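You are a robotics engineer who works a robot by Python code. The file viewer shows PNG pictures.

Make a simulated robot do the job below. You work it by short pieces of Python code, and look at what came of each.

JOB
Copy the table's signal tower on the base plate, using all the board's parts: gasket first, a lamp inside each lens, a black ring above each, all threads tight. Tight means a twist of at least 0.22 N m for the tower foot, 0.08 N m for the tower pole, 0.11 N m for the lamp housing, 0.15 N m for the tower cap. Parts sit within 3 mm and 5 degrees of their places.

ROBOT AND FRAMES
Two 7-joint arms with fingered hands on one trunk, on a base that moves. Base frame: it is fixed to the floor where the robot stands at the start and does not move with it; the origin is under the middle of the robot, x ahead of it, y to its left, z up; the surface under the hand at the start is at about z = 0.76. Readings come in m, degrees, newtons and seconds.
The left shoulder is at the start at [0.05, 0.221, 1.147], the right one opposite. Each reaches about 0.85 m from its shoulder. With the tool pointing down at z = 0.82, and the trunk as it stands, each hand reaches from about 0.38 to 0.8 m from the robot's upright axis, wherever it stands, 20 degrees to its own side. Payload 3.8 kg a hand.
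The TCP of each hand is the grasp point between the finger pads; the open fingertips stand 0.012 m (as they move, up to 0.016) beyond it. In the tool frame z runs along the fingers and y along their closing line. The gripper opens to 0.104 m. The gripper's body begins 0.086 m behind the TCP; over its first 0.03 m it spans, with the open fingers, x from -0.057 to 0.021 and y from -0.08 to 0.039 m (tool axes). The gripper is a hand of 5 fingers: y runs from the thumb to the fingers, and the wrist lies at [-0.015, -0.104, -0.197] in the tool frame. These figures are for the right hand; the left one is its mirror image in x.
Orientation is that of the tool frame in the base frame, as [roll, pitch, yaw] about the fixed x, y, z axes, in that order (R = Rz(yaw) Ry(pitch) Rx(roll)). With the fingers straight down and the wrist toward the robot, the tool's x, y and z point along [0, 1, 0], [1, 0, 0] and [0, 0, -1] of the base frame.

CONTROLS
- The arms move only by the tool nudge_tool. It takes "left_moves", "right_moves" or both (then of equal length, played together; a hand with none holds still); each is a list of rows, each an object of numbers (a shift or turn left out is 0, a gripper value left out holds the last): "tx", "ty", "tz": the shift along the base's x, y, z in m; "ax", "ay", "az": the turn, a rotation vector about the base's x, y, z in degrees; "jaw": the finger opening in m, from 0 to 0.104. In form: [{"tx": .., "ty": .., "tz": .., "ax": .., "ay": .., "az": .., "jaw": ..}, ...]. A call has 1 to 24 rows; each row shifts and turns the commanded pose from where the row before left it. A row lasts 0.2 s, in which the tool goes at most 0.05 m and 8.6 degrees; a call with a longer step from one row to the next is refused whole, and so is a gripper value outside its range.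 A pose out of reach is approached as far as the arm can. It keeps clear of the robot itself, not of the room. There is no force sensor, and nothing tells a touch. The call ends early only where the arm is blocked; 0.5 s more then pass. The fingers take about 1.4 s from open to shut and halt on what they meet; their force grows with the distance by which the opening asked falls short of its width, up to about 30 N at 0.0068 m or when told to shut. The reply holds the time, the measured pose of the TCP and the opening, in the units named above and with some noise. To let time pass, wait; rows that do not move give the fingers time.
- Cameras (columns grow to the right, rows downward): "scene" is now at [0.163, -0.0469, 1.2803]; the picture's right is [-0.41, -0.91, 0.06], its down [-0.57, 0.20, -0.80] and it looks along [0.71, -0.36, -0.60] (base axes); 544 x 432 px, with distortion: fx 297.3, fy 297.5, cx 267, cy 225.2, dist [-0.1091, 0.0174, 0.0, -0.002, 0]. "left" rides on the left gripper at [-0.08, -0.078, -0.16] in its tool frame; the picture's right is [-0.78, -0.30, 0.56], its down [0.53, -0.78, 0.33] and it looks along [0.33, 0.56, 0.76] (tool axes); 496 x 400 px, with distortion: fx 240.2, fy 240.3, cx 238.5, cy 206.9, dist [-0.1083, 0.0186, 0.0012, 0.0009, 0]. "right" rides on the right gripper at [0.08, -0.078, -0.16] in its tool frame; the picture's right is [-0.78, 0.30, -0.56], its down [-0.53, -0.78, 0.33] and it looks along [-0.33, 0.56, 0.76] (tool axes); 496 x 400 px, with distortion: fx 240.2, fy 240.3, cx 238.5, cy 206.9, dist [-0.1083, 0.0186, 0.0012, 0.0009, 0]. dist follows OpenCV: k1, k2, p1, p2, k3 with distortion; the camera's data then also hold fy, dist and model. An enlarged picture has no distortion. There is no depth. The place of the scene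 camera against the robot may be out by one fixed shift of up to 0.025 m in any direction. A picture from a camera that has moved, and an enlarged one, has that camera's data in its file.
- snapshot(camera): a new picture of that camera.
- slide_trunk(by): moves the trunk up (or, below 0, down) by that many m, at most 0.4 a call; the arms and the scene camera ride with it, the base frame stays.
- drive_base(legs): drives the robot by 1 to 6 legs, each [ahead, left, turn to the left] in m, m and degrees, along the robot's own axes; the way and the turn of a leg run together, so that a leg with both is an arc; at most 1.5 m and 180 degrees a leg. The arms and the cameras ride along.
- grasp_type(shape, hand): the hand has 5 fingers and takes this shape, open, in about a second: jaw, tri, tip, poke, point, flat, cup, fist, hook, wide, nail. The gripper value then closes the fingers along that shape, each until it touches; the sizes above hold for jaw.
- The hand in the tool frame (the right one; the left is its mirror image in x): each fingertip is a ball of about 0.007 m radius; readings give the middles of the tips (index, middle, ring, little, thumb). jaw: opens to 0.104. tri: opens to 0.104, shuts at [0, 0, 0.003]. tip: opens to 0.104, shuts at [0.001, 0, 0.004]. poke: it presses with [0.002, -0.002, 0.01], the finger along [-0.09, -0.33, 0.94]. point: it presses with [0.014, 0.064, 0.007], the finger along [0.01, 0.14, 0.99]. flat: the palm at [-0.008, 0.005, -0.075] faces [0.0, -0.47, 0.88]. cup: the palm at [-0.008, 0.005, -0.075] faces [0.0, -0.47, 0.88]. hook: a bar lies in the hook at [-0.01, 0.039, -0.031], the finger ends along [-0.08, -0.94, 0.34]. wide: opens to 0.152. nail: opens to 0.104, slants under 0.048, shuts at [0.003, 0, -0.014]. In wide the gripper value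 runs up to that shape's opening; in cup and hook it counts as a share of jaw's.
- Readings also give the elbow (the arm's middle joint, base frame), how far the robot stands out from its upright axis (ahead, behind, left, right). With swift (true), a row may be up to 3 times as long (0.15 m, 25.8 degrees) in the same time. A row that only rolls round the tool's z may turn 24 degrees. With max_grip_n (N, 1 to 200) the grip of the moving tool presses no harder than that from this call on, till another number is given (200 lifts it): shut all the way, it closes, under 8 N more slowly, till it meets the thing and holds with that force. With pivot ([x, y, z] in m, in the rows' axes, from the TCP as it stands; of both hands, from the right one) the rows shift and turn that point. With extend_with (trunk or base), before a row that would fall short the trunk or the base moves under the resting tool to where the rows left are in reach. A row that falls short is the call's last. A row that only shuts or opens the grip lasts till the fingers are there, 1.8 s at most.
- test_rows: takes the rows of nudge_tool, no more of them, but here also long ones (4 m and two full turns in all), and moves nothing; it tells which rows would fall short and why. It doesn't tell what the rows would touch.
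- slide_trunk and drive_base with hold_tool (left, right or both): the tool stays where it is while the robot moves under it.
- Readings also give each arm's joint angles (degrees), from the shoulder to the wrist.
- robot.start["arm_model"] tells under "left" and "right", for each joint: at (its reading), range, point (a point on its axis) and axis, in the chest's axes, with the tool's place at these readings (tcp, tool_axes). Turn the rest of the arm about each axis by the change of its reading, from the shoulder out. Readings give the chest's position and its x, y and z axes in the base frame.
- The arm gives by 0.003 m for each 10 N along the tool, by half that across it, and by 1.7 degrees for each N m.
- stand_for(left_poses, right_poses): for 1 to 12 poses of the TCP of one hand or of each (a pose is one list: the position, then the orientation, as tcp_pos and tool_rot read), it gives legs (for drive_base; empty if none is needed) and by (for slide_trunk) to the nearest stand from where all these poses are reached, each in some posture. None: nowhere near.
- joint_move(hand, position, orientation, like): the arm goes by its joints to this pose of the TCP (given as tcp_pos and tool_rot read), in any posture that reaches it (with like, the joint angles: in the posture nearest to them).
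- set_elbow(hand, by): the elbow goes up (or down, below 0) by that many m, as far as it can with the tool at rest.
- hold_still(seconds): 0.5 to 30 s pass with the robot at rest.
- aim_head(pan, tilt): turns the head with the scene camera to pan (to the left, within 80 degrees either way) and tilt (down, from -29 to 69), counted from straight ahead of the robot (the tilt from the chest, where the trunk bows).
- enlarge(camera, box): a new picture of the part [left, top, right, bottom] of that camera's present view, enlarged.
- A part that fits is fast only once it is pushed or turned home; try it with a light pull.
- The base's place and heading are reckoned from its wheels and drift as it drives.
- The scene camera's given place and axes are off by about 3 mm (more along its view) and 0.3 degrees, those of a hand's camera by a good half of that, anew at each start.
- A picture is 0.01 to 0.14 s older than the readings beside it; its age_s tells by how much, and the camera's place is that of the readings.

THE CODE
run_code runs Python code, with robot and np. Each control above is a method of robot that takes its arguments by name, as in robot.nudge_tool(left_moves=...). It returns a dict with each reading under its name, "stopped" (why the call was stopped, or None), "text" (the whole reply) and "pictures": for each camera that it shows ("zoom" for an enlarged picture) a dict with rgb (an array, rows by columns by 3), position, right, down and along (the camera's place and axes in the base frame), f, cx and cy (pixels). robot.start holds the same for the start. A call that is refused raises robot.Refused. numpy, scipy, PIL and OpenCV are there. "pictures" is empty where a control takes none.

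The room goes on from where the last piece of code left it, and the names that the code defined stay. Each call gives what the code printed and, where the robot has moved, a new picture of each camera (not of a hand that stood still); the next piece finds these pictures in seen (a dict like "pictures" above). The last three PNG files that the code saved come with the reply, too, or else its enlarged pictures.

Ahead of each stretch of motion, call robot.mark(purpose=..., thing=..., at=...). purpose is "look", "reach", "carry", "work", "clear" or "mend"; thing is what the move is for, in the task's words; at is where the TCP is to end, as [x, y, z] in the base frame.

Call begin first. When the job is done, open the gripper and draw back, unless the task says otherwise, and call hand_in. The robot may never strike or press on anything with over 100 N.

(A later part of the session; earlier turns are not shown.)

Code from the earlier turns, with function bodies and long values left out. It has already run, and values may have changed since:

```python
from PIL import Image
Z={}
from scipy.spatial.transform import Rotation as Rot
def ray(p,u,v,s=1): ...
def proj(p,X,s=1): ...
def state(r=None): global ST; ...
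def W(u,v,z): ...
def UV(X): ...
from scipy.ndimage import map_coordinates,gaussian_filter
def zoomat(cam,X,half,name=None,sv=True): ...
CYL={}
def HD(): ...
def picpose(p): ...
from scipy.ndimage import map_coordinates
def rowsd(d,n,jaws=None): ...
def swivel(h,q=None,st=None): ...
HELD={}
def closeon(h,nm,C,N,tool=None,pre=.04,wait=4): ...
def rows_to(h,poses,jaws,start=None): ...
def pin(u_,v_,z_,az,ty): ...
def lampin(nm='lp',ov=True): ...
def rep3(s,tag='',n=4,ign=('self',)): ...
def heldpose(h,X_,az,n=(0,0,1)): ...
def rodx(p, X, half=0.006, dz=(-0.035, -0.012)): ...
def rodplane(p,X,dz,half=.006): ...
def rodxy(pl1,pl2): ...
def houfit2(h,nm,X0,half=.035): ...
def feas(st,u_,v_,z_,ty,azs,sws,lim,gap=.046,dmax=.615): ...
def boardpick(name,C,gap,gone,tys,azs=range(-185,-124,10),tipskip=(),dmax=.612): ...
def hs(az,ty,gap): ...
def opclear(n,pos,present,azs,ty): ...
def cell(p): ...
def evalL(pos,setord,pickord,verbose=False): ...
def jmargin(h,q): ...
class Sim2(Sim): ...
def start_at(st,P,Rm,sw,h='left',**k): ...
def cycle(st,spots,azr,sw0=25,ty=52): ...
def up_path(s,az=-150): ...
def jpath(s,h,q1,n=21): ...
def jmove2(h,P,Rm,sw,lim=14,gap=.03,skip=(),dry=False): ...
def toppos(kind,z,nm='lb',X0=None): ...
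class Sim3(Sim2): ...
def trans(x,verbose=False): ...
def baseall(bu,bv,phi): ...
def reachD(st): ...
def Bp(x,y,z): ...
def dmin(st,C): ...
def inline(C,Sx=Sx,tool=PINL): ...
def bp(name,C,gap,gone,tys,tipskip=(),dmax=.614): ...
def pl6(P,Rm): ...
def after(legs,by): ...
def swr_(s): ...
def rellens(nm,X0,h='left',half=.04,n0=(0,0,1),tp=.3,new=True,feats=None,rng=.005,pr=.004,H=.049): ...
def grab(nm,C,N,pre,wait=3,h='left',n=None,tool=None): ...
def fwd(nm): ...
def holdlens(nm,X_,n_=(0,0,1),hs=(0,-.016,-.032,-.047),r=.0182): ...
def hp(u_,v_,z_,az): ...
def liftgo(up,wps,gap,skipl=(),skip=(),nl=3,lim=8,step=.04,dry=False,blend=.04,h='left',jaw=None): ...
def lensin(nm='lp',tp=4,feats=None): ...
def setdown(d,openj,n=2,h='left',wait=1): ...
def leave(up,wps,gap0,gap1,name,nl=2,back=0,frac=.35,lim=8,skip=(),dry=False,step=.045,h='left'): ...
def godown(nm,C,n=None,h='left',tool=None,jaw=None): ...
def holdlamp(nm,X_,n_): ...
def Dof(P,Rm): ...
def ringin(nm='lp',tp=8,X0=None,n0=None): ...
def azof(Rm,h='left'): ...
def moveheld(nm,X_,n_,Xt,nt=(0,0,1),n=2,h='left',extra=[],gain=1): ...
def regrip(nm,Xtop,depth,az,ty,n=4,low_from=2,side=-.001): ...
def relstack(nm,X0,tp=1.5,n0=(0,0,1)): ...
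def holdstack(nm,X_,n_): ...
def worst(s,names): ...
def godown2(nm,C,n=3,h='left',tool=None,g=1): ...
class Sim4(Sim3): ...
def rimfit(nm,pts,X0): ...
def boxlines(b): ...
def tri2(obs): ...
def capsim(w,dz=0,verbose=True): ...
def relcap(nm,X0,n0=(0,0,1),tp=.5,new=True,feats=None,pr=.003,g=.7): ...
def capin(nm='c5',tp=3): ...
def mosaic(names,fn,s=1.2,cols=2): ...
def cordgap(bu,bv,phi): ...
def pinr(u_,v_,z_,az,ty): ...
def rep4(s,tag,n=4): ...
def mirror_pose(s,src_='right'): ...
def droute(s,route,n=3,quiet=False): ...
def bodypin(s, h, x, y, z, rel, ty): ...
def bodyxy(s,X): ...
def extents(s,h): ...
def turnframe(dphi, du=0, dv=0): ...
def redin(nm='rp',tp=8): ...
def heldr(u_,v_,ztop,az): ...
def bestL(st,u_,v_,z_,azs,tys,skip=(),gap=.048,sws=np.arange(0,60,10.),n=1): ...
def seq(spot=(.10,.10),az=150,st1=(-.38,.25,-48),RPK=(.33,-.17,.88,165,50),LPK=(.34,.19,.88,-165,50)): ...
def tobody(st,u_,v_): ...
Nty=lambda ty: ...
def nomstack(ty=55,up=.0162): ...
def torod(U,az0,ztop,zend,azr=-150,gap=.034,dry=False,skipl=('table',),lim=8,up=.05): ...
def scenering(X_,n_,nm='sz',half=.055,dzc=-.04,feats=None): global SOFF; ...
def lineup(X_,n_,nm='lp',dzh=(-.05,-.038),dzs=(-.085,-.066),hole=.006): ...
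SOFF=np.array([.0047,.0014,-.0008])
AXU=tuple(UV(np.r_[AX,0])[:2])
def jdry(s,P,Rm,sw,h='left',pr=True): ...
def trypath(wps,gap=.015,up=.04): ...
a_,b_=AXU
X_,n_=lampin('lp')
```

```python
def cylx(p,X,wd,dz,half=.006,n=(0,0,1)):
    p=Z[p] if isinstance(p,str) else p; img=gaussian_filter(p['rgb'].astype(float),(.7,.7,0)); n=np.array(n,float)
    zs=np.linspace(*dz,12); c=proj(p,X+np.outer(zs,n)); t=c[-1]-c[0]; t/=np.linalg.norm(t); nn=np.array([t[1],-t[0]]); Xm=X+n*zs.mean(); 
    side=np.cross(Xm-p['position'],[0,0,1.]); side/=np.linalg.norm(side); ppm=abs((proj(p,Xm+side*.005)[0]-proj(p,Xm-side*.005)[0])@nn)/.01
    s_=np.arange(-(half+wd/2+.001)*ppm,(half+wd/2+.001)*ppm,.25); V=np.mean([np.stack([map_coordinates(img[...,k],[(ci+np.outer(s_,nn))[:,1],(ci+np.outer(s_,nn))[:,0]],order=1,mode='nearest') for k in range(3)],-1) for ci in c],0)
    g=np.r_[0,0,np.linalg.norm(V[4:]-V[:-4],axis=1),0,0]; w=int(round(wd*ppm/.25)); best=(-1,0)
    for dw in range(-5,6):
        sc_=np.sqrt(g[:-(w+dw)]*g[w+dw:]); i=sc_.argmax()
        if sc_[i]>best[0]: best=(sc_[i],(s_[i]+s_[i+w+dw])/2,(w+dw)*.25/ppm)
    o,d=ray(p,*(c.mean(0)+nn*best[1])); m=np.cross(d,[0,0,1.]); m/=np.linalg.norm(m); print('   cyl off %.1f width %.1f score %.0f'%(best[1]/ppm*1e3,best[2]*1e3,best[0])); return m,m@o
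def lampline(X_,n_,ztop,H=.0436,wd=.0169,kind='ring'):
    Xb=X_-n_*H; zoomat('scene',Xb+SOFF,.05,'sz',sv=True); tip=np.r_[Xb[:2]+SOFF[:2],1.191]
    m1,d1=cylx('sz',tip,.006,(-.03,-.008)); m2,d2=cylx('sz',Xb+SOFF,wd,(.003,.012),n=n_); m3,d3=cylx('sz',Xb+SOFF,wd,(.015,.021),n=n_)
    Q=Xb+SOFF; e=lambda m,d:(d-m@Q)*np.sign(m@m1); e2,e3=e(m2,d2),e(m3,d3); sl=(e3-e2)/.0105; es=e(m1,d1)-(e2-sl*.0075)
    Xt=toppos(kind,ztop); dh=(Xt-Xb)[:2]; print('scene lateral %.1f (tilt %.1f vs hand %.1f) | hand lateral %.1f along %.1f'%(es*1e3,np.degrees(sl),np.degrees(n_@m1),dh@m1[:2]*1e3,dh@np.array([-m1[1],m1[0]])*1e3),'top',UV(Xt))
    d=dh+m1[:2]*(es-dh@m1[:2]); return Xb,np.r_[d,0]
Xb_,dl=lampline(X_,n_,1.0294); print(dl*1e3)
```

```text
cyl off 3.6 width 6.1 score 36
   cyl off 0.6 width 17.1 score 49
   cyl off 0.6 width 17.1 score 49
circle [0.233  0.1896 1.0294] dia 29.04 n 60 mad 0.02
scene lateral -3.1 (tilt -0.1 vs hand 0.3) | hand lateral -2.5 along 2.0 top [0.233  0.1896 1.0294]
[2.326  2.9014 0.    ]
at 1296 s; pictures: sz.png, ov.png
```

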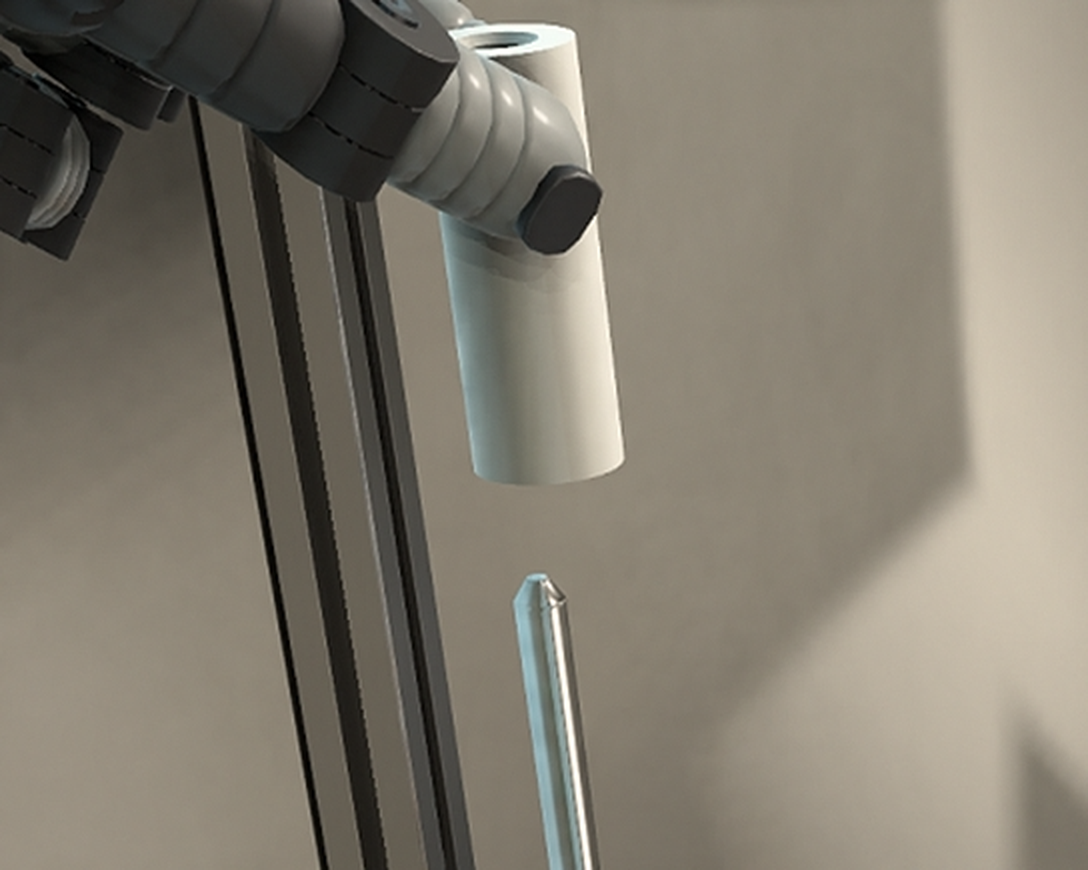

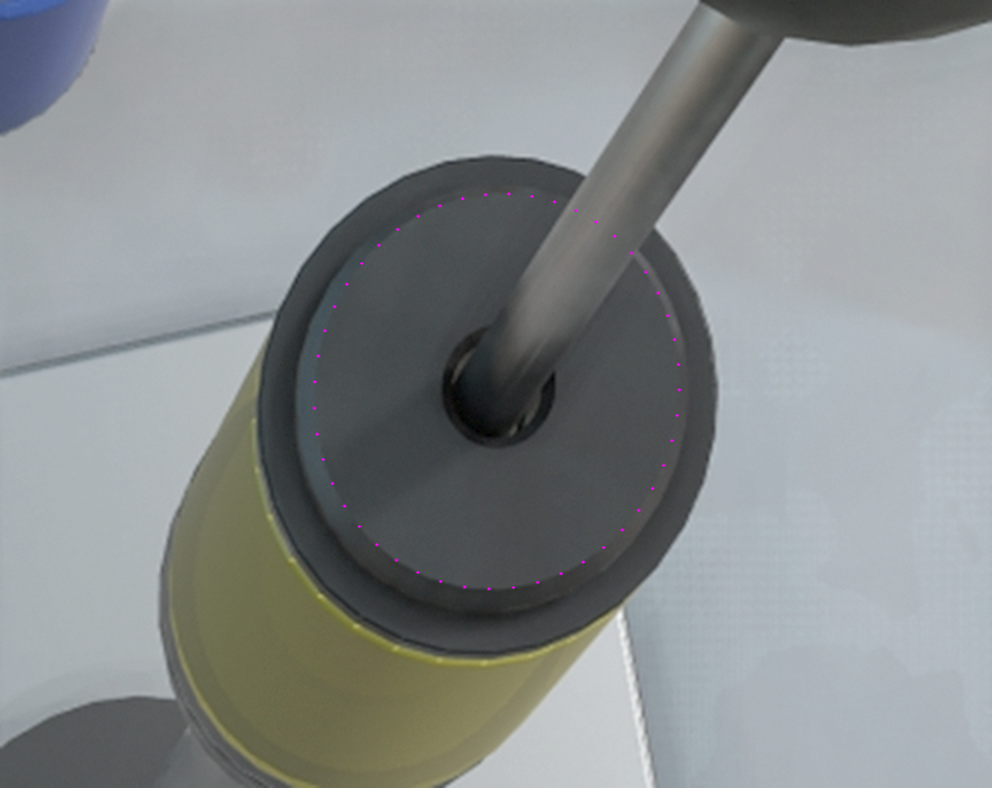

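```python
r=moveheld('lp',Xb_,n_,Xb_+dl+[0,0,-.008],n=2)
X_,n_=lampin('lp'); Xb_,dl=lampline(X_,n_,1.0294); print(dl*1e3,Xb_[2])
```

```text
1297.3 gap 0.0101 None
axisfit [0.2305 0.1896 1.2403] tilt(u,v) deg [-2.7  1.8] n 128 mad px 0.15
top in tool [-9.2 -3.4 -3.7] axis [-0.826 -0.027 -0.563] | nominal pinch: up -11.7 side 0.7 along 1.9 | tips up [-11.5 -10.6] side [1.2 0.9] gap 0.0101 t 1297.3
   cyl off -0.3 width 6.1 score 38
   cyl off 1.1 width 17.0 score 48
   cyl off 1.1 width 17.0 score 39
circle [0.2325 0.1904 1.0294] dia 28.95 n 70 mad 0.03
scene lateral 1.3 (tilt 0.2 vs hand 0.5) | hand lateral 2.0 along -1.0 top [0.2325 0.1904 1.0294]
[-1.1071 -1.2295  0.    ] 1.1968147020595423
at 1297 s; pictures: scene, left, sz.png, ov.png
```

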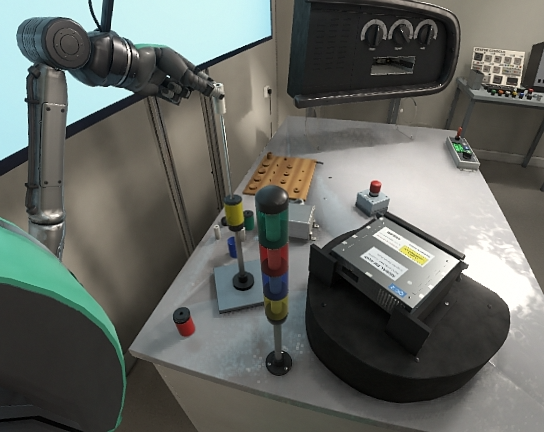

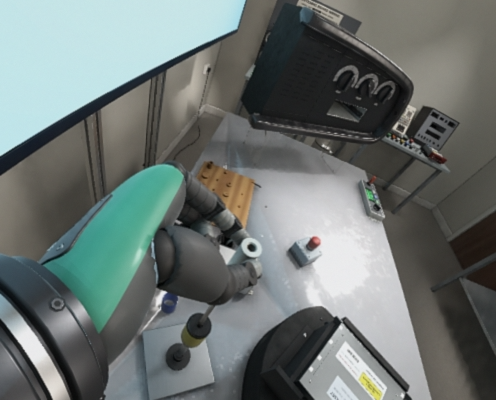

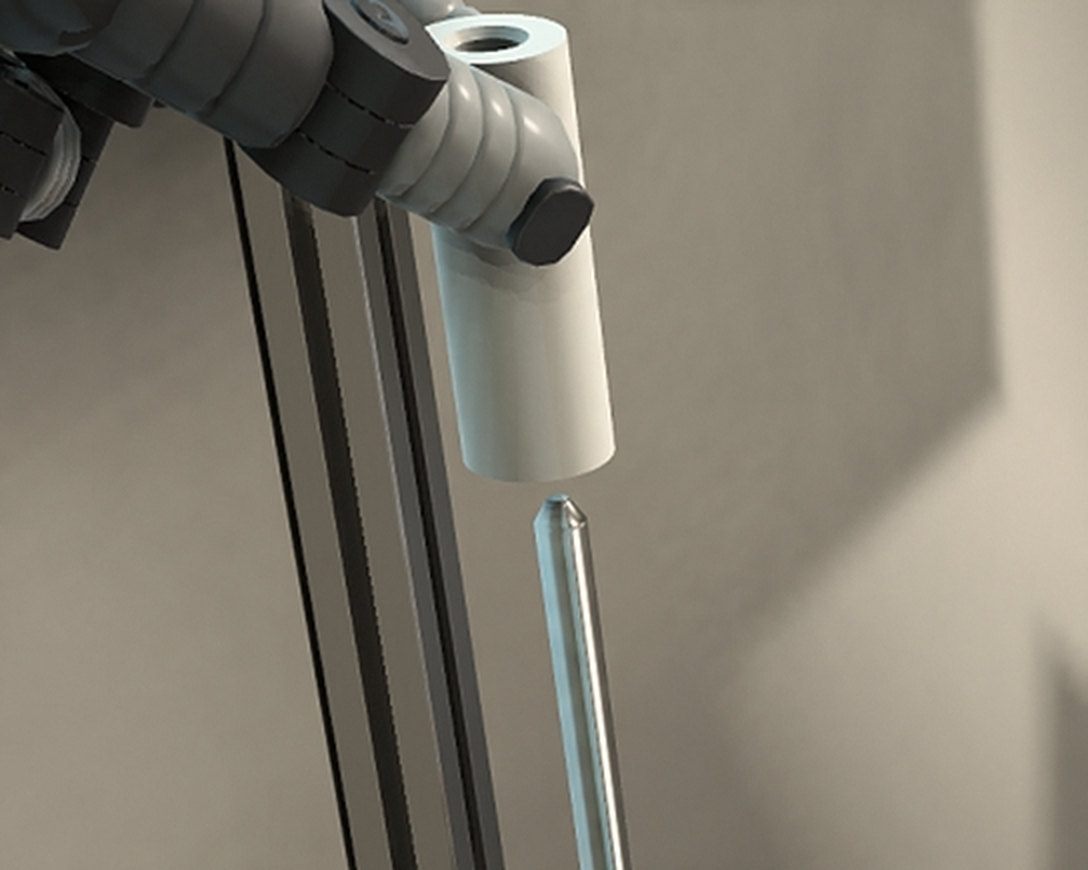

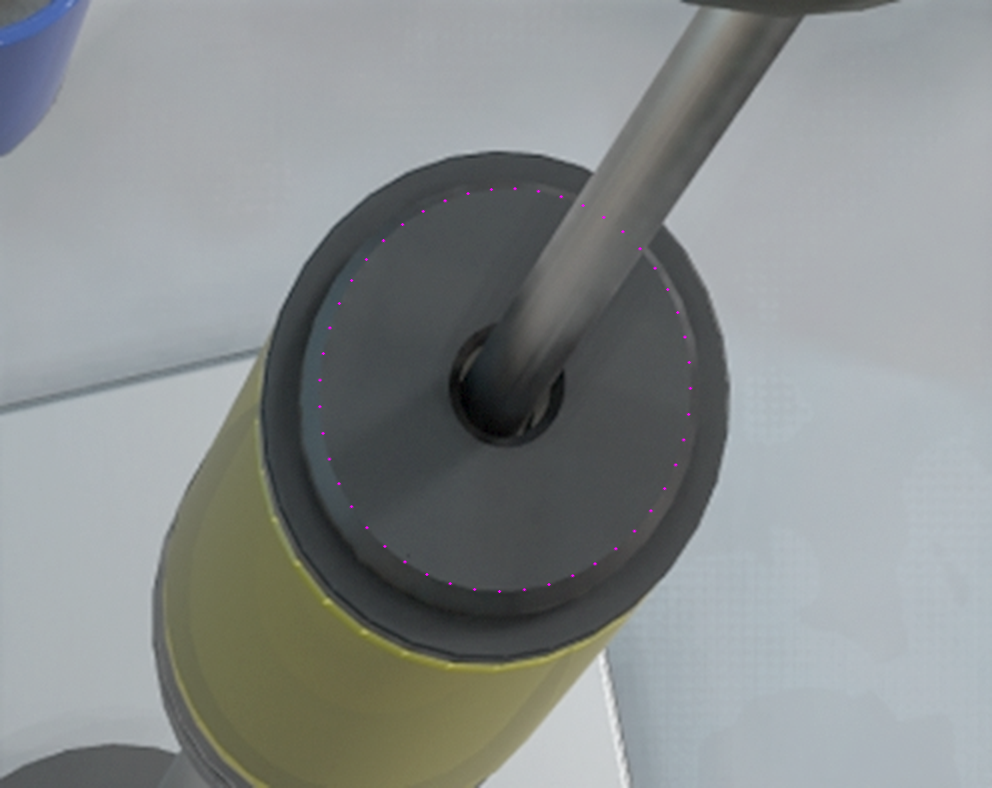

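```python
def threadon(Xb_,n_,dl,down=.02,gain=.5,nm='lp',n=3):
    P_,R_=picpose(nm); w=np.cross(n_,[0,0,1.]); s_=np.linalg.norm(w); Rr=Rot.from_rotvec(w/max(s_,1e-9)*np.arcsin(s_)*gain).as_matrix(); P1=Xb_+dl+Rr@(P_-Xb_)+[0,0,-.002]; R1=Rr@R_
    rows=rows_to('left',[(P1,R1)],[None],start=(P_,R_))+rowsd(np.array([0,0,-(down-.002)]),n)
    r=robot.nudge_tool(left_moves=rows); state(r); print(r['time'],'gap',r['left_finger_gap'],r['stopped']); return r
r=threadon(Xb_,n_,dl,down=.022)
X_,n_=lampin('lp'); print(UV(X_)); zoomat('scene',X_+SOFF-[0,0,.035],.05,'sz')
```

```text
1298.4 gap 0.0101 None
axisfit [0.2326 0.189  1.2199] tilt(u,v) deg [-1.5  0.4] n 130 mad px 0.13
top in tool [-9.2 -3.4 -3.8] axis [-0.821 -0.023 -0.571] | nominal pinch: up -11.8 side 0.8 along 1.9 | tips up [-11.6 -10.7] side [1.2 0.9] gap 0.0101 t 1298.4
[0.2326 0.189  1.2199]
at 1298 s; pictures: scene, left, ov.png, sz.png
```

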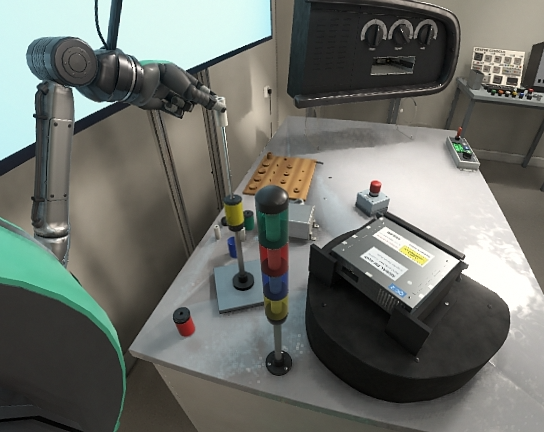

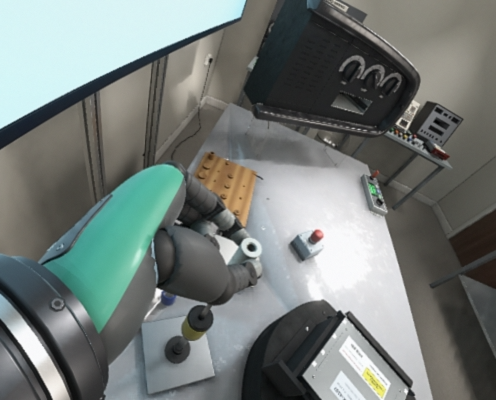

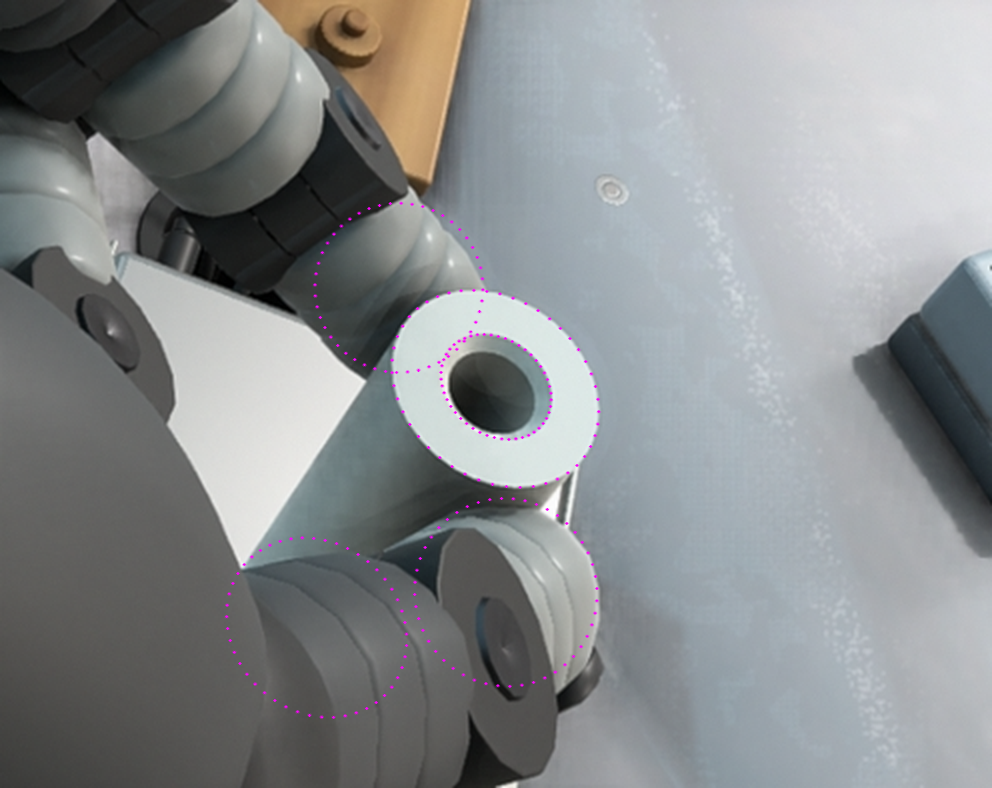

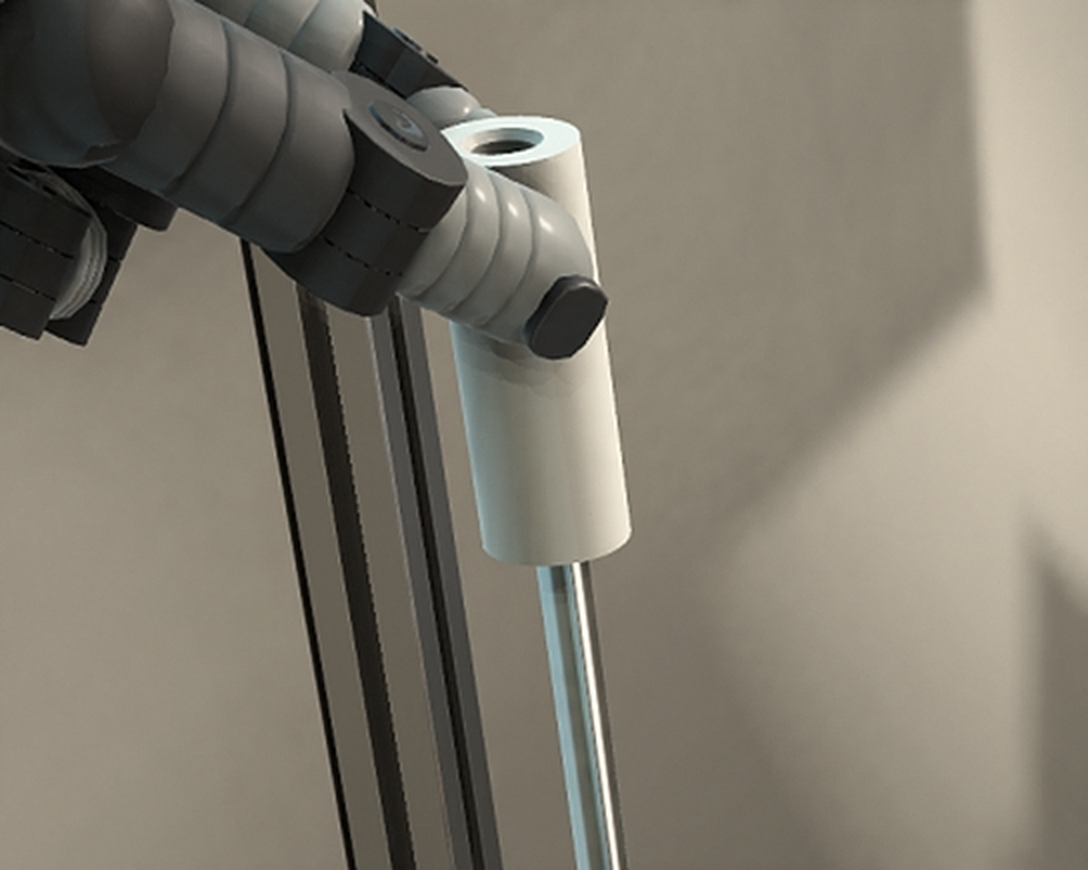

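```python
def slidedown(X_,n_,z,H,nm='lp',step=.021,drift=-.008,gain=1):
    P_,R_=picpose(nm); Xr=X_-n_*H; dz=X_[2]-z; n=int(np.ceil(dz/step)); w=np.cross(n_,[0,0,1.]); s_=np.linalg.norm(w); Rr=Rot.from_rotvec(w/max(s_,1e-9)*np.arcsin(s_)*gain).as_matrix()
    P1=Xr+Rr@(P_-Xr); R1=Rr@R_; y=R_[:,1]*[1,1,0]; poses=[(P1+(y*drift-np.array([0,0,1.]))*dz*(i+1)/n,R1) for i in range(n)]
    r=robot.nudge_tool(left_moves=rows_to('left',poses,[None]*n,start=(P_,R_))); state(r); print(r['time'],'gap',r['left_finger_gap'],r['stopped'],swivel('left')); return r
r=slidedown(X_,n_,1.0755,.036,gain=.7)
X_,n_=lampin('lp'); print(UV(X_)); zoomat('scene',X_+SOFF-[0,0,.035],.05,'sz')
```

```text
1300.3 gap 0.0097 None (20.8, 0.265)
axisfit [0.2337 0.1908 1.0731] tilt(u,v) deg [0.8 0.4] n 122 mad px 0.11
top in tool [-9.4 -2.1 -3.9] axis [-0.83  -0.006 -0.558] | nominal pinch: up -12.0 side 0.9 along 0.6 | tips up [-12.6 -12.2] side [1.8 0.9] gap 0.0097 t 1300.3
[0.2337 0.1908 1.0731]
at 1300 s; pictures: scene, left, ov.png, sz.png
```

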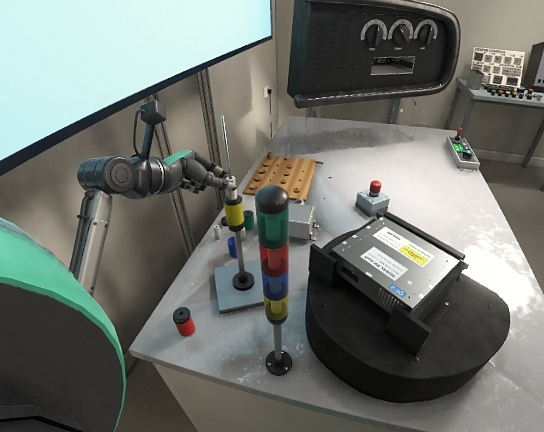

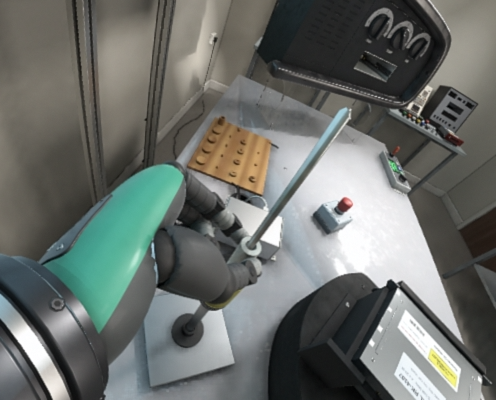

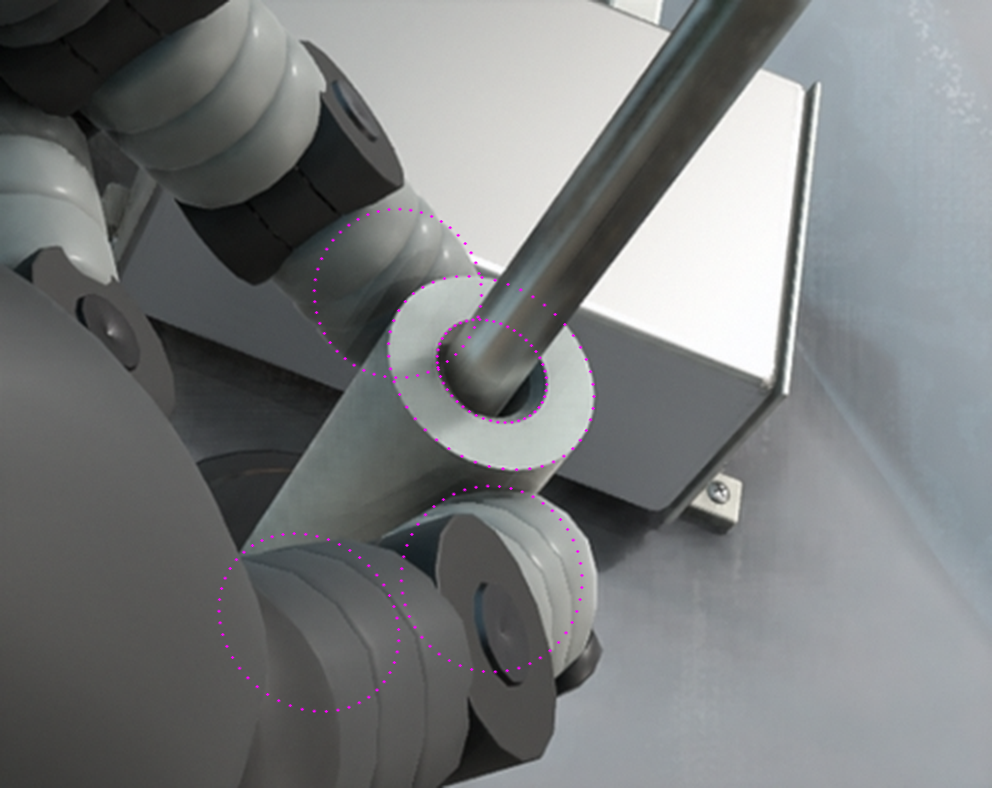

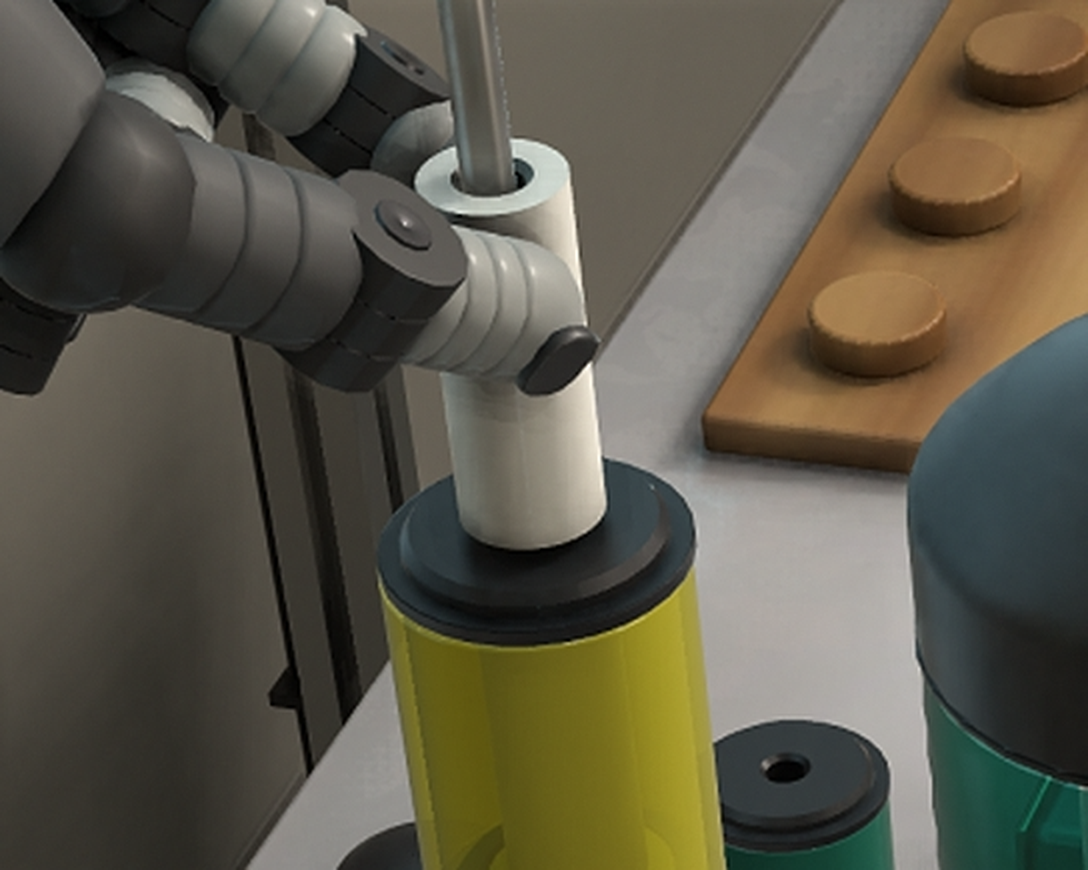

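```python
r=setdown([0,0,-.0025],.028,n=1,wait=0)
CYL['tl']=(AXU[0],AXU[1],.0085,1.029,1.072); TOW=('rod','stack','housing','pole','tl')
Xr3=W(CYL['red'][0],CYL['red'][1],.8245)
for az,ty in [(-140,45),(-150,45),(-130,45),(-140,40),(-150,50)]:
    s=Sim4(gap=.046,shape='tip',skip=TOW); P_,R_=s.pose('left'); f=R_[:,2]*[1,1,0]; f/=np.linalg.norm(f); s.arms('b',left=[(P_-f*.04,R_)]); s.skip=(); s.worst={}
    s.arms('go',left=[pin(.13,.125,.94,(az-152)/2,50),pin(*CYL['red'][:2],.85,az,ty)]); rep4(s,'%d %d hover'%(az,ty),2)
    s.skip=('red',); s.arms('dn',left=[pin(*CYL['red'][:2],.819,az,ty)]); rep4(s,'   ring',2)
    s.gap=.034; s.arms('up',left=[pin(*CYL['red'][:2],.85,az,ty),pin(.22,.075,.865,-160,ty),pin(.339,.1275,.84,-162,ty)]); rep4(s,'   carry',3)
    s.skip=('blue',); s.arms('dn',left=[pin(.339,.1275,.811,-162,ty)]); rep4(s,'   blue',3)
```

```text
1301.8 gap 0.0253 [0.2316 0.1878 1.0604] None
-140 45 hover err 0.0002 [(19.9, 'red', 'l', 'tip'), (28.1, 'stack', 'l', 'tip')] self {'l': 27.7, 'r': 25.3} sw 37.5 35.8 L [0.08 0.11 0.85] [-29.   2.  55. 115.  75. -63.  -4.] R [-0.1   0.69  0.84]
   ring err 0.0002 [(51.4, 'table', 'l', 'tip'), (67.7, 'platec3', 'l', 'tip')] self {'l': 23.6, 'r': 25.3} sw 36.9 35.8 L [0.08 0.11 0.82] [-28.   1.  53. 110.  75. -61.  -8.] R [-0.1   0.69  0.84]
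   carry err 0.0000 [(13.6, 'stack', 'l', 'cam'), (22.1, 'blue', 'l', 'tip'), (23.9, 'tl', 'l', 'cam')] self {'l': 26.5, 'r': 25.3} sw 9.1 35.8 L [0.34 0.12 0.84] [  9.  14.  37.  85.  33. -47.  29.] R [-0.1   0.69  0.84]
   blue err 0.0002 [(13.5, 'stack', 'l', 'cam'), (16.9, 'housing', 'l', 'cam'), (26.0, 'tl', 'l', 'cam')] self {'l': 81.7, 'r': 25.3} sw 9.5 35.8 L [0.34 0.12 0.81] [  9.  14.  37.  80.  35. -43.  25.] R [-0.1   0.69  0.84]
-150 45 hover err 0.0002 [(19.9, 'red', 'l', 'tip'), (28.4, 'stack', 'l', 'tip')] self {'l': 3.5, 'r': 25.3} sw 38.6 35.8 L [0.08 0.11 0.85] [-33.  -3.  52. 121.  69. -54.   5.] R [-0.1   0.69  0.84]
   ring err 0.0000 [(51.4, 'table', 'l', 'tip'), (72.1, 'platec3', 'l', 'tip')] self {'l': 2.1, 'r': 25.3} sw 38.8 35.8 L [0.08 0.11 0.82] [-32.  -3.  50. 116.  70. -51.   0.] R [-0.1   0.69  0.84]
   carry err 0.0000 [(13.6, 'stack', 'l', 'cam'), (22.1, 'blue', 'l', 'tip'), (23.9, 'tl', 'l', 'cam')] self {'l': 5.1, 'r': 25.3} sw 12.3 35.8 L [0.34 0.12 0.84] [  8.  16.  36.  85.  34. -46.  31.] R [-0.1   0.69  0.84]
   blue err 0.0002 [(13.5, 'stack', 'l', 'cam'), (16.9, 'housing', 'l', 'cam'), (26.0, 'tl', 'l', 'cam')] self {'l': 89.4, 'r': 25.3} sw 12.6 35.8 L [0.34 0.12 0.81] [  8.  15.  35.  80.  36. -42.  28.] R [-0.1   0.69  0.84]
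-130 45 hover err 0.0002 [(19.9, 'red', 'l', 'tip'), (27.8, 'stack', 'l', 'tip')] self {'l': 56.6, 'r': 25.3} sw 38.1 35.8 L [0.08 0.11 0.85] [-27.   8.  55. 109.  80. -71. -10.] R [-0.1   0.69  0.84]
   ring err 0.0002 [(51.4, 'table', 'l', 'tip'), (63.7, 'platec3', 'l', 'tip')] self {'l': 53.6, 'r': 25.3} sw 37.6 35.8 L [0.08 0.11 0.82] [-26.   7.  53. 105.  80. -69. -15.] R [-0.1   0.69  0.84]
   carry err 0.0000 [(13.6, 'stack', 'l', 'cam'), (22.1, 'blue', 'l', 'tip'), (23.9, 'tl', 'l', 'cam')] self {'l': 55.9, 'r': 25.3} sw 8.8 35.8 L [0.34 0.12 0.84] [  9.  14.  38.  85.  33. -47.  28.] R [-0.1   0.69  0.84]
   blue err 0.0002 [(13.5, 'stack', 'l', 'cam'), (16.9, 'housing', 'l', 'cam'), (25.7, 'tl', 'l', 'cam')] self {'l': 80.8, 'r': 25.3} sw 9.1 35.8 L [0.34 0.12 0.81] [  9.  14.  37.  81.  35. -43.  25.] R [-0.1   0.69  0.84]
-140 40 hover err 0.0002 [(19.9, 'red', 'l', 'tip'), (28.1, 'stack', 'l', 'tip')] self {'l': 36.7, 'r': 25.3} sw 38.5 35.8 L [0.08 0.11 0.85] [-30.   4.  53. 117.  71. -64.  -3.] R [-0.1   0.69  0.84]
   ring err 0.0002 [(51.4, 'table', 'l', 'tip'), (66.7, 'platec3', 'l', 'tip')] self {'l': 31.7, 'r': 25.3} sw 38.1 35.8 L [0.08 0.11 0.82] [-29.   3.  52. 113.  71. -61.  -7.] R [-0.1   0.69  0.84]
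   carry err 0.0000 [(5.3, 'stack', 'l', 'cam'), (15.3, 'tl', 'l', 'cam'), (20.0, 'rod', 'l', 'cam')] self {'l': 35.2, 'r': 25.3} sw 11.8 35.8 L [0.34 0.12 0.84] [  9.  16.  35.  85.  30. -50.  30.] R [-0.1   0.69  0.84]
   blue err 0.0002 [(5.2, 'stack', 'l', 'cam'), (11.6, 'housing', 'l', 'cam'), (16.4, 'tl', 'l', 'cam')] self {'l': 92.0, 'r': 25.3} sw 11.9 35.8 L [0.34 0.12 0.81] [  9.  16.  34.  81.  31. -46.  27.] R [-0.1   0.69  0.84]
-150 50 hover err 0.0002 [(19.9, 'red', 'l', 'tip'), (28.4, 'stack', 'l', 'tip')] self {'l': 3.2, 'r': 25.3} sw 41.4 35.8 L [0.08 0.11 0.85] [-34.  -3.  52. 119.  75. -51.   4.] R [-0.1   0.69  0.84]
   ring err 0.0000 [(48.7, 'table', 'l', 'little'), (72.4, 'cab', '', 'base')] self {'l': 2.5, 'r': 25.3} sw 41.5 35.8 L [0.08 0.11 0.82] [-33.  -3.  50. 113.  77. -48.  -2.] R [-0.1   0.69  0.84]
   carry err 0.0000 [(22.0, 'blue', 'l', 'tip'), (23.1, 'stack', 'l', 'cam'), (34.2, 'tl', 'l', 'cam')] self {'l': 5.6, 'r': 25.3} sw 13.5 35.8 L [0.34 0.12 0.84] [  6.  15.  36.  85.  38. -41.  31.] R [-0.1   0.69  0.84]
   blue err 0.0000 [(23.1, 'stack', 'l', 'cam'), (24.2, 'housing', 'l', 'cam'), (29.5, 'lampc', 'l', 'tip')] self {'l': 88.8, 'r': 25.3} sw 14.2 35.8 L [0.34 0.12 0.81] [  6.  15.  35.  80.  42. -37.  27.] R [-0.1   0.69  0.84]
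at 1302 s; pictures: scene, left
```

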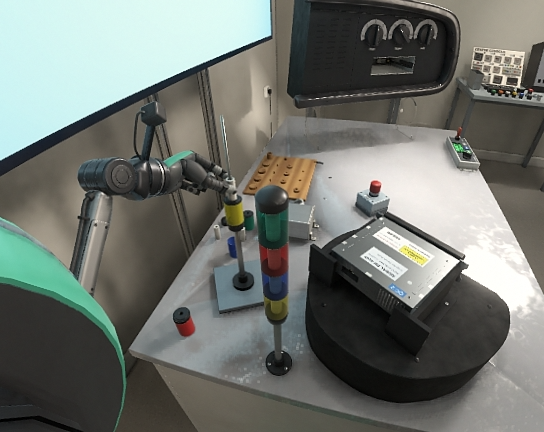

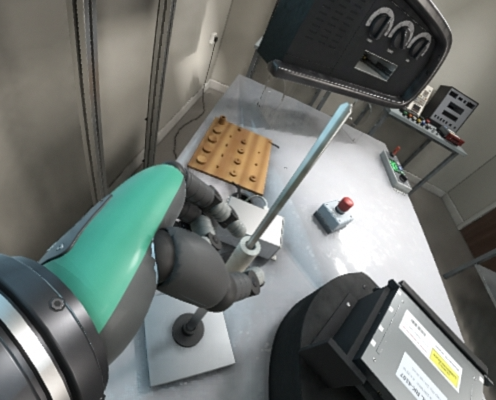

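```python
robot.mark(purpose='reach',thing='black ring',at=[float(x) for x in Xr3-[0,0,.005]])
u_,v_=CYL['red'][:2]
r=leave(0.0,[pin(.13,.125,.94,-140,51),pin(u_-.001,v_+.001,.848,-132,49)],.028,.047,TOW,nl=2,back=.04,frac=.1)
Xr1,nr=relstack('r1',Xr3,tp=.3); print(UV(Xr1))
```

```text
rows 10 lift [(84.8, 'screen', 'wrist'), (142.7, 'model', 'cam')] go [(18.7, 'red', 'tip'), (30.6, 'stack', 'tip'), (37.8, 'tl', 'tip')] err 0.0002 q [-26.   5.  56. 109.  82. -70. -10.] jm 28.0 sw 36.4 
   [0.0801 0.1059 0.8507] q [-37.1, 12.9, 49.6, 108.2, 91.5, -58.4, -9.5] gap 0.0442 (52.4, 0.232) [(153.9, 'screen', 'wr'), (167.1, 'table', 'wr')] 1304.2
axisfit [0.0808 0.1074 0.8256] tilt(u,v) deg [-0.  0.] n 128 mad px 0.10
centre in tool [22.6 -0.4 21.4] axis [-0.755  0.004 -0.655] | nominal pinch: up 28.8 side 1.3 along -1.1 | tips up [28.9 29.4] side [1.  0.4] gap 0.0442 t 1304.2
[0.0808 0.1074 0.8256]
at 1304 s; pictures: scene, left, ov.png
```

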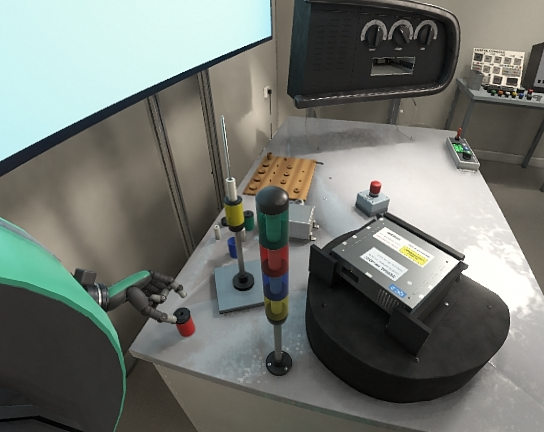

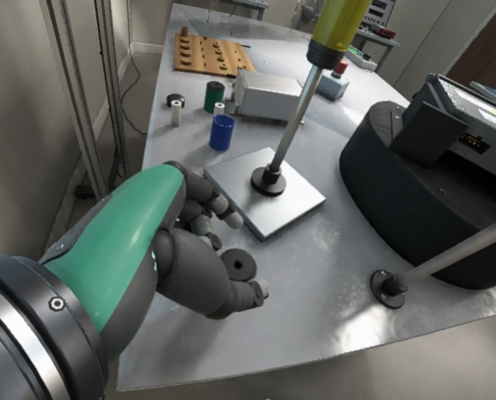

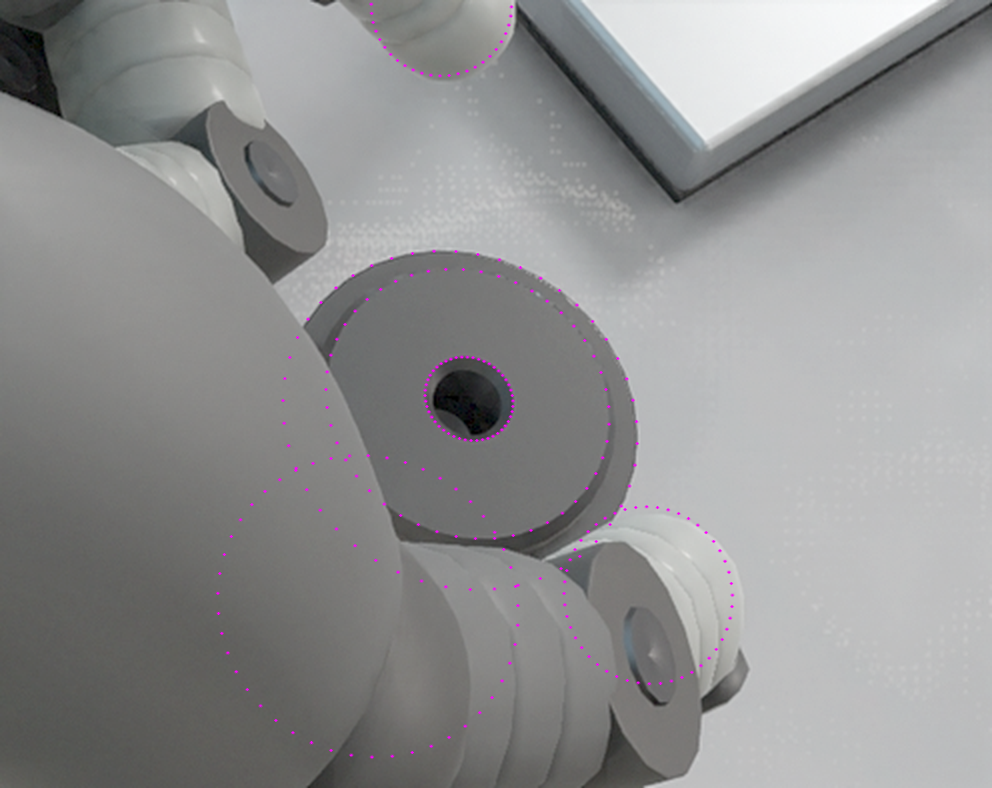

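```python
r=godown2('r1',Xr1-[0,0,.0045]+fwd('r1')*.0003,n=3)
Xr2,nr=relstack('r2',Xr1,tp=.3)
Image.open('ov.png').save('ov1.png'); zoomat('scene',Xr2+SOFF-[0,0,.01],.05,'sz')
```

```text
shift [  1.5   0.5 -29.2]
1305.2 None [(137.2, 'table', 'wr'), (158.4, 'red', 'wr')]
axisfit [0.0803 0.1065 0.8255] tilt(u,v) deg [-0. -0.] n 138 mad px 0.10
centre in tool [ 0.3 -3.8  1.1] axis [-0.755  0.001 -0.656] | nominal pinch: up -1.4 side 2.0 along 2.3 | tips up [-1.3 -0.6] side [1.7 1.1] gap 0.0442 t 1305.2
at 1305 s; pictures: scene, left, ov.png, ov1.png, sz.png
```

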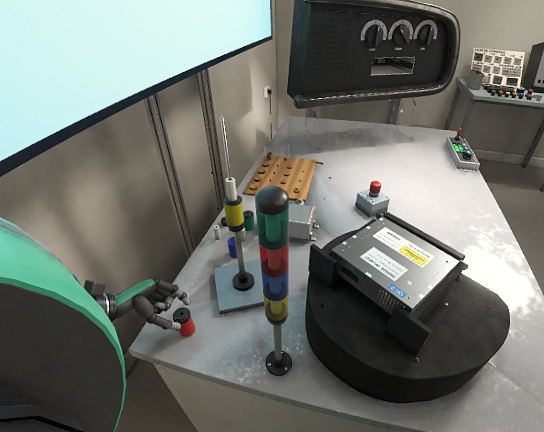

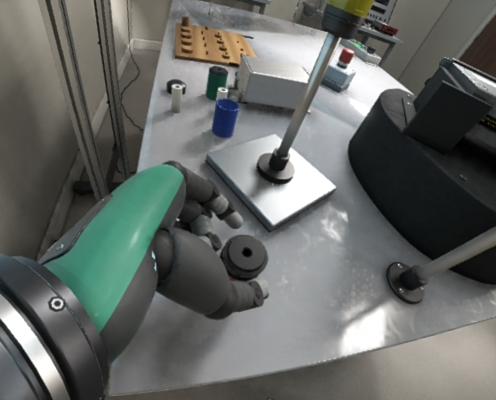

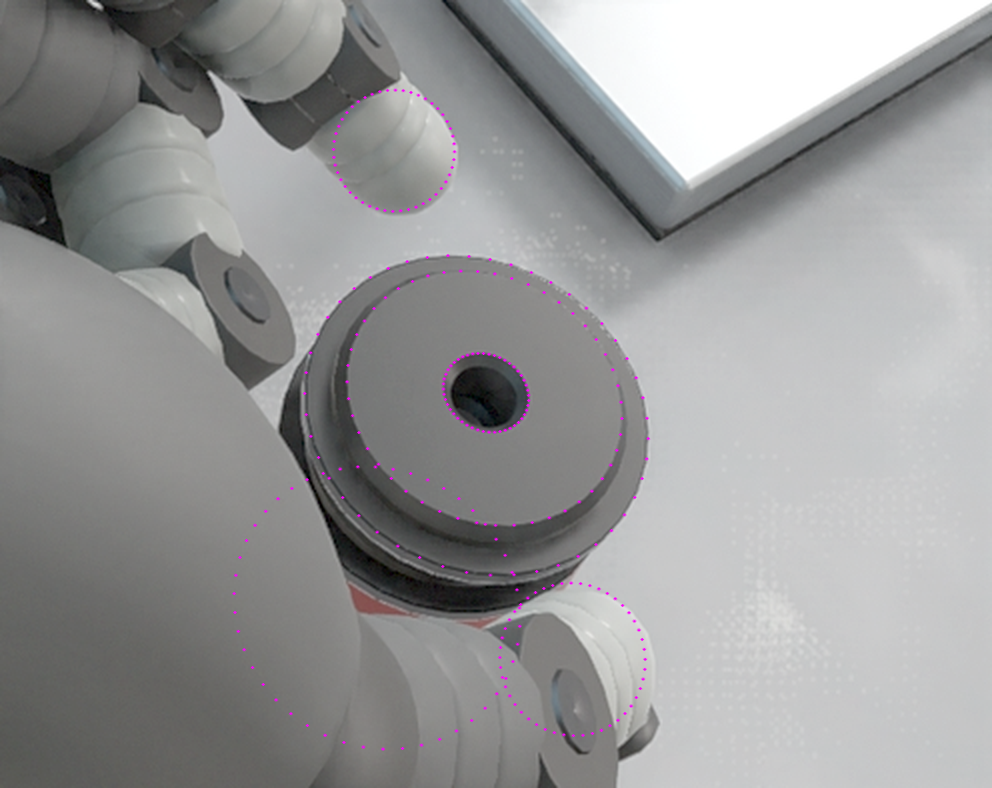

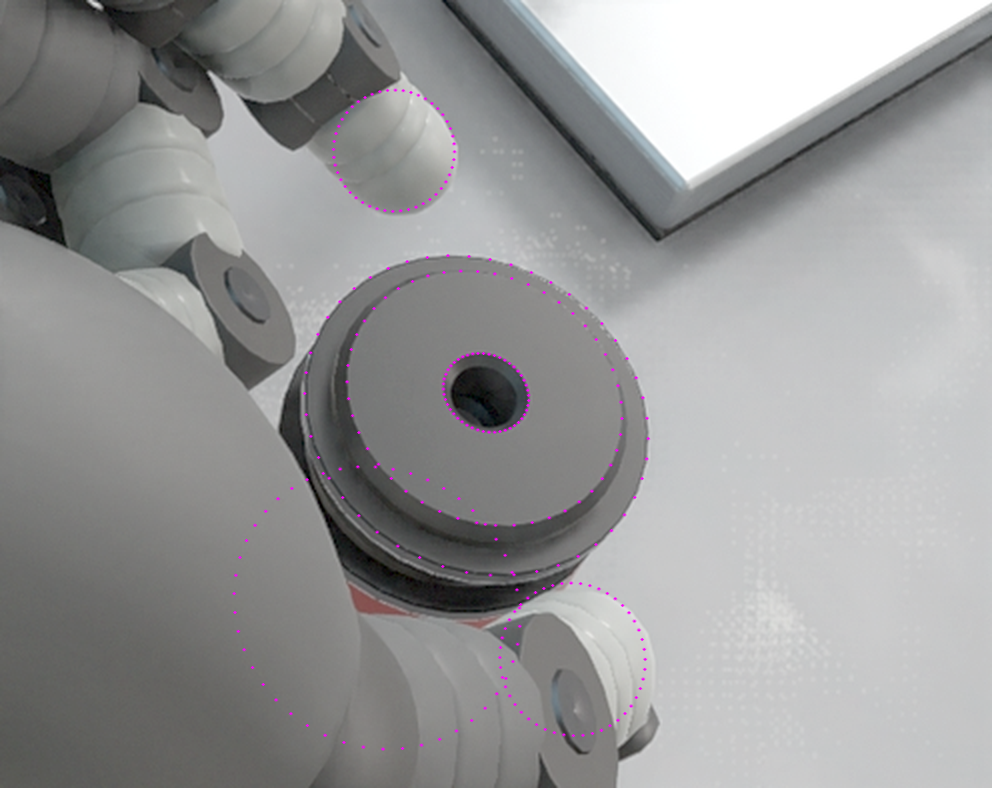

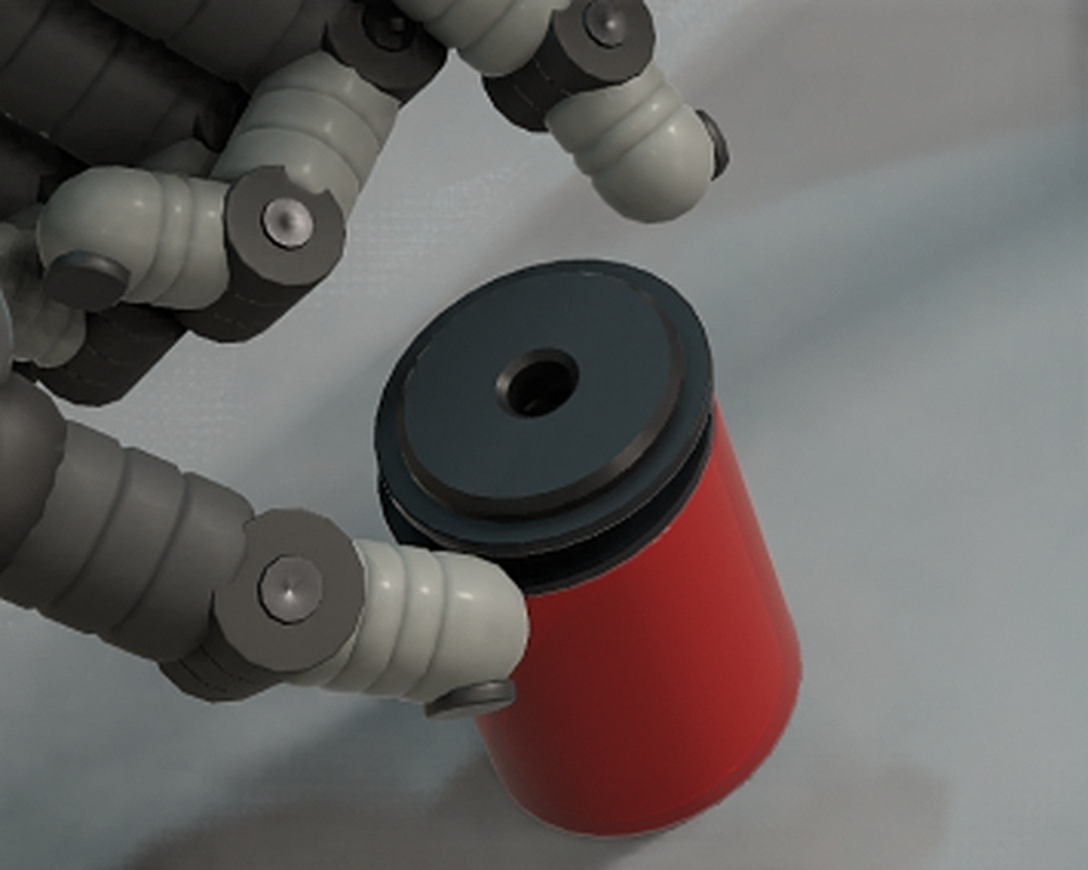

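```python
r=closeon('left','r2',Xr2-[0,0,.0051]+fwd('r2')*.0002,2,pre=.041,wait=3)
Xr3_,nr3=relstack('r3',Xr2,tp=4)
```

```text
shift [-1.5  2.6  0.4]
1306.8 0.0346 [[0.0006, 0.0238, 0.0046], [0.0011, -0.0243, 0.0031], [0.008, -0.0042, -0.0511]] None
axisfit [0.0826 0.1069 0.8259] tilt(u,v) deg [-0.1 -0.2] n 138 mad px 0.09
centre in tool [-0.6 -1.1  3. ] axis [-0.753  0.    -0.658] | nominal pinch: up -0.8 side 0.0 along -0.4 | tips up [-2.  -1.4] side [ 0.4 -1. ] gap 0.0346 t 1306.8
at 1307 s; pictures: scene, left, ov.png
```

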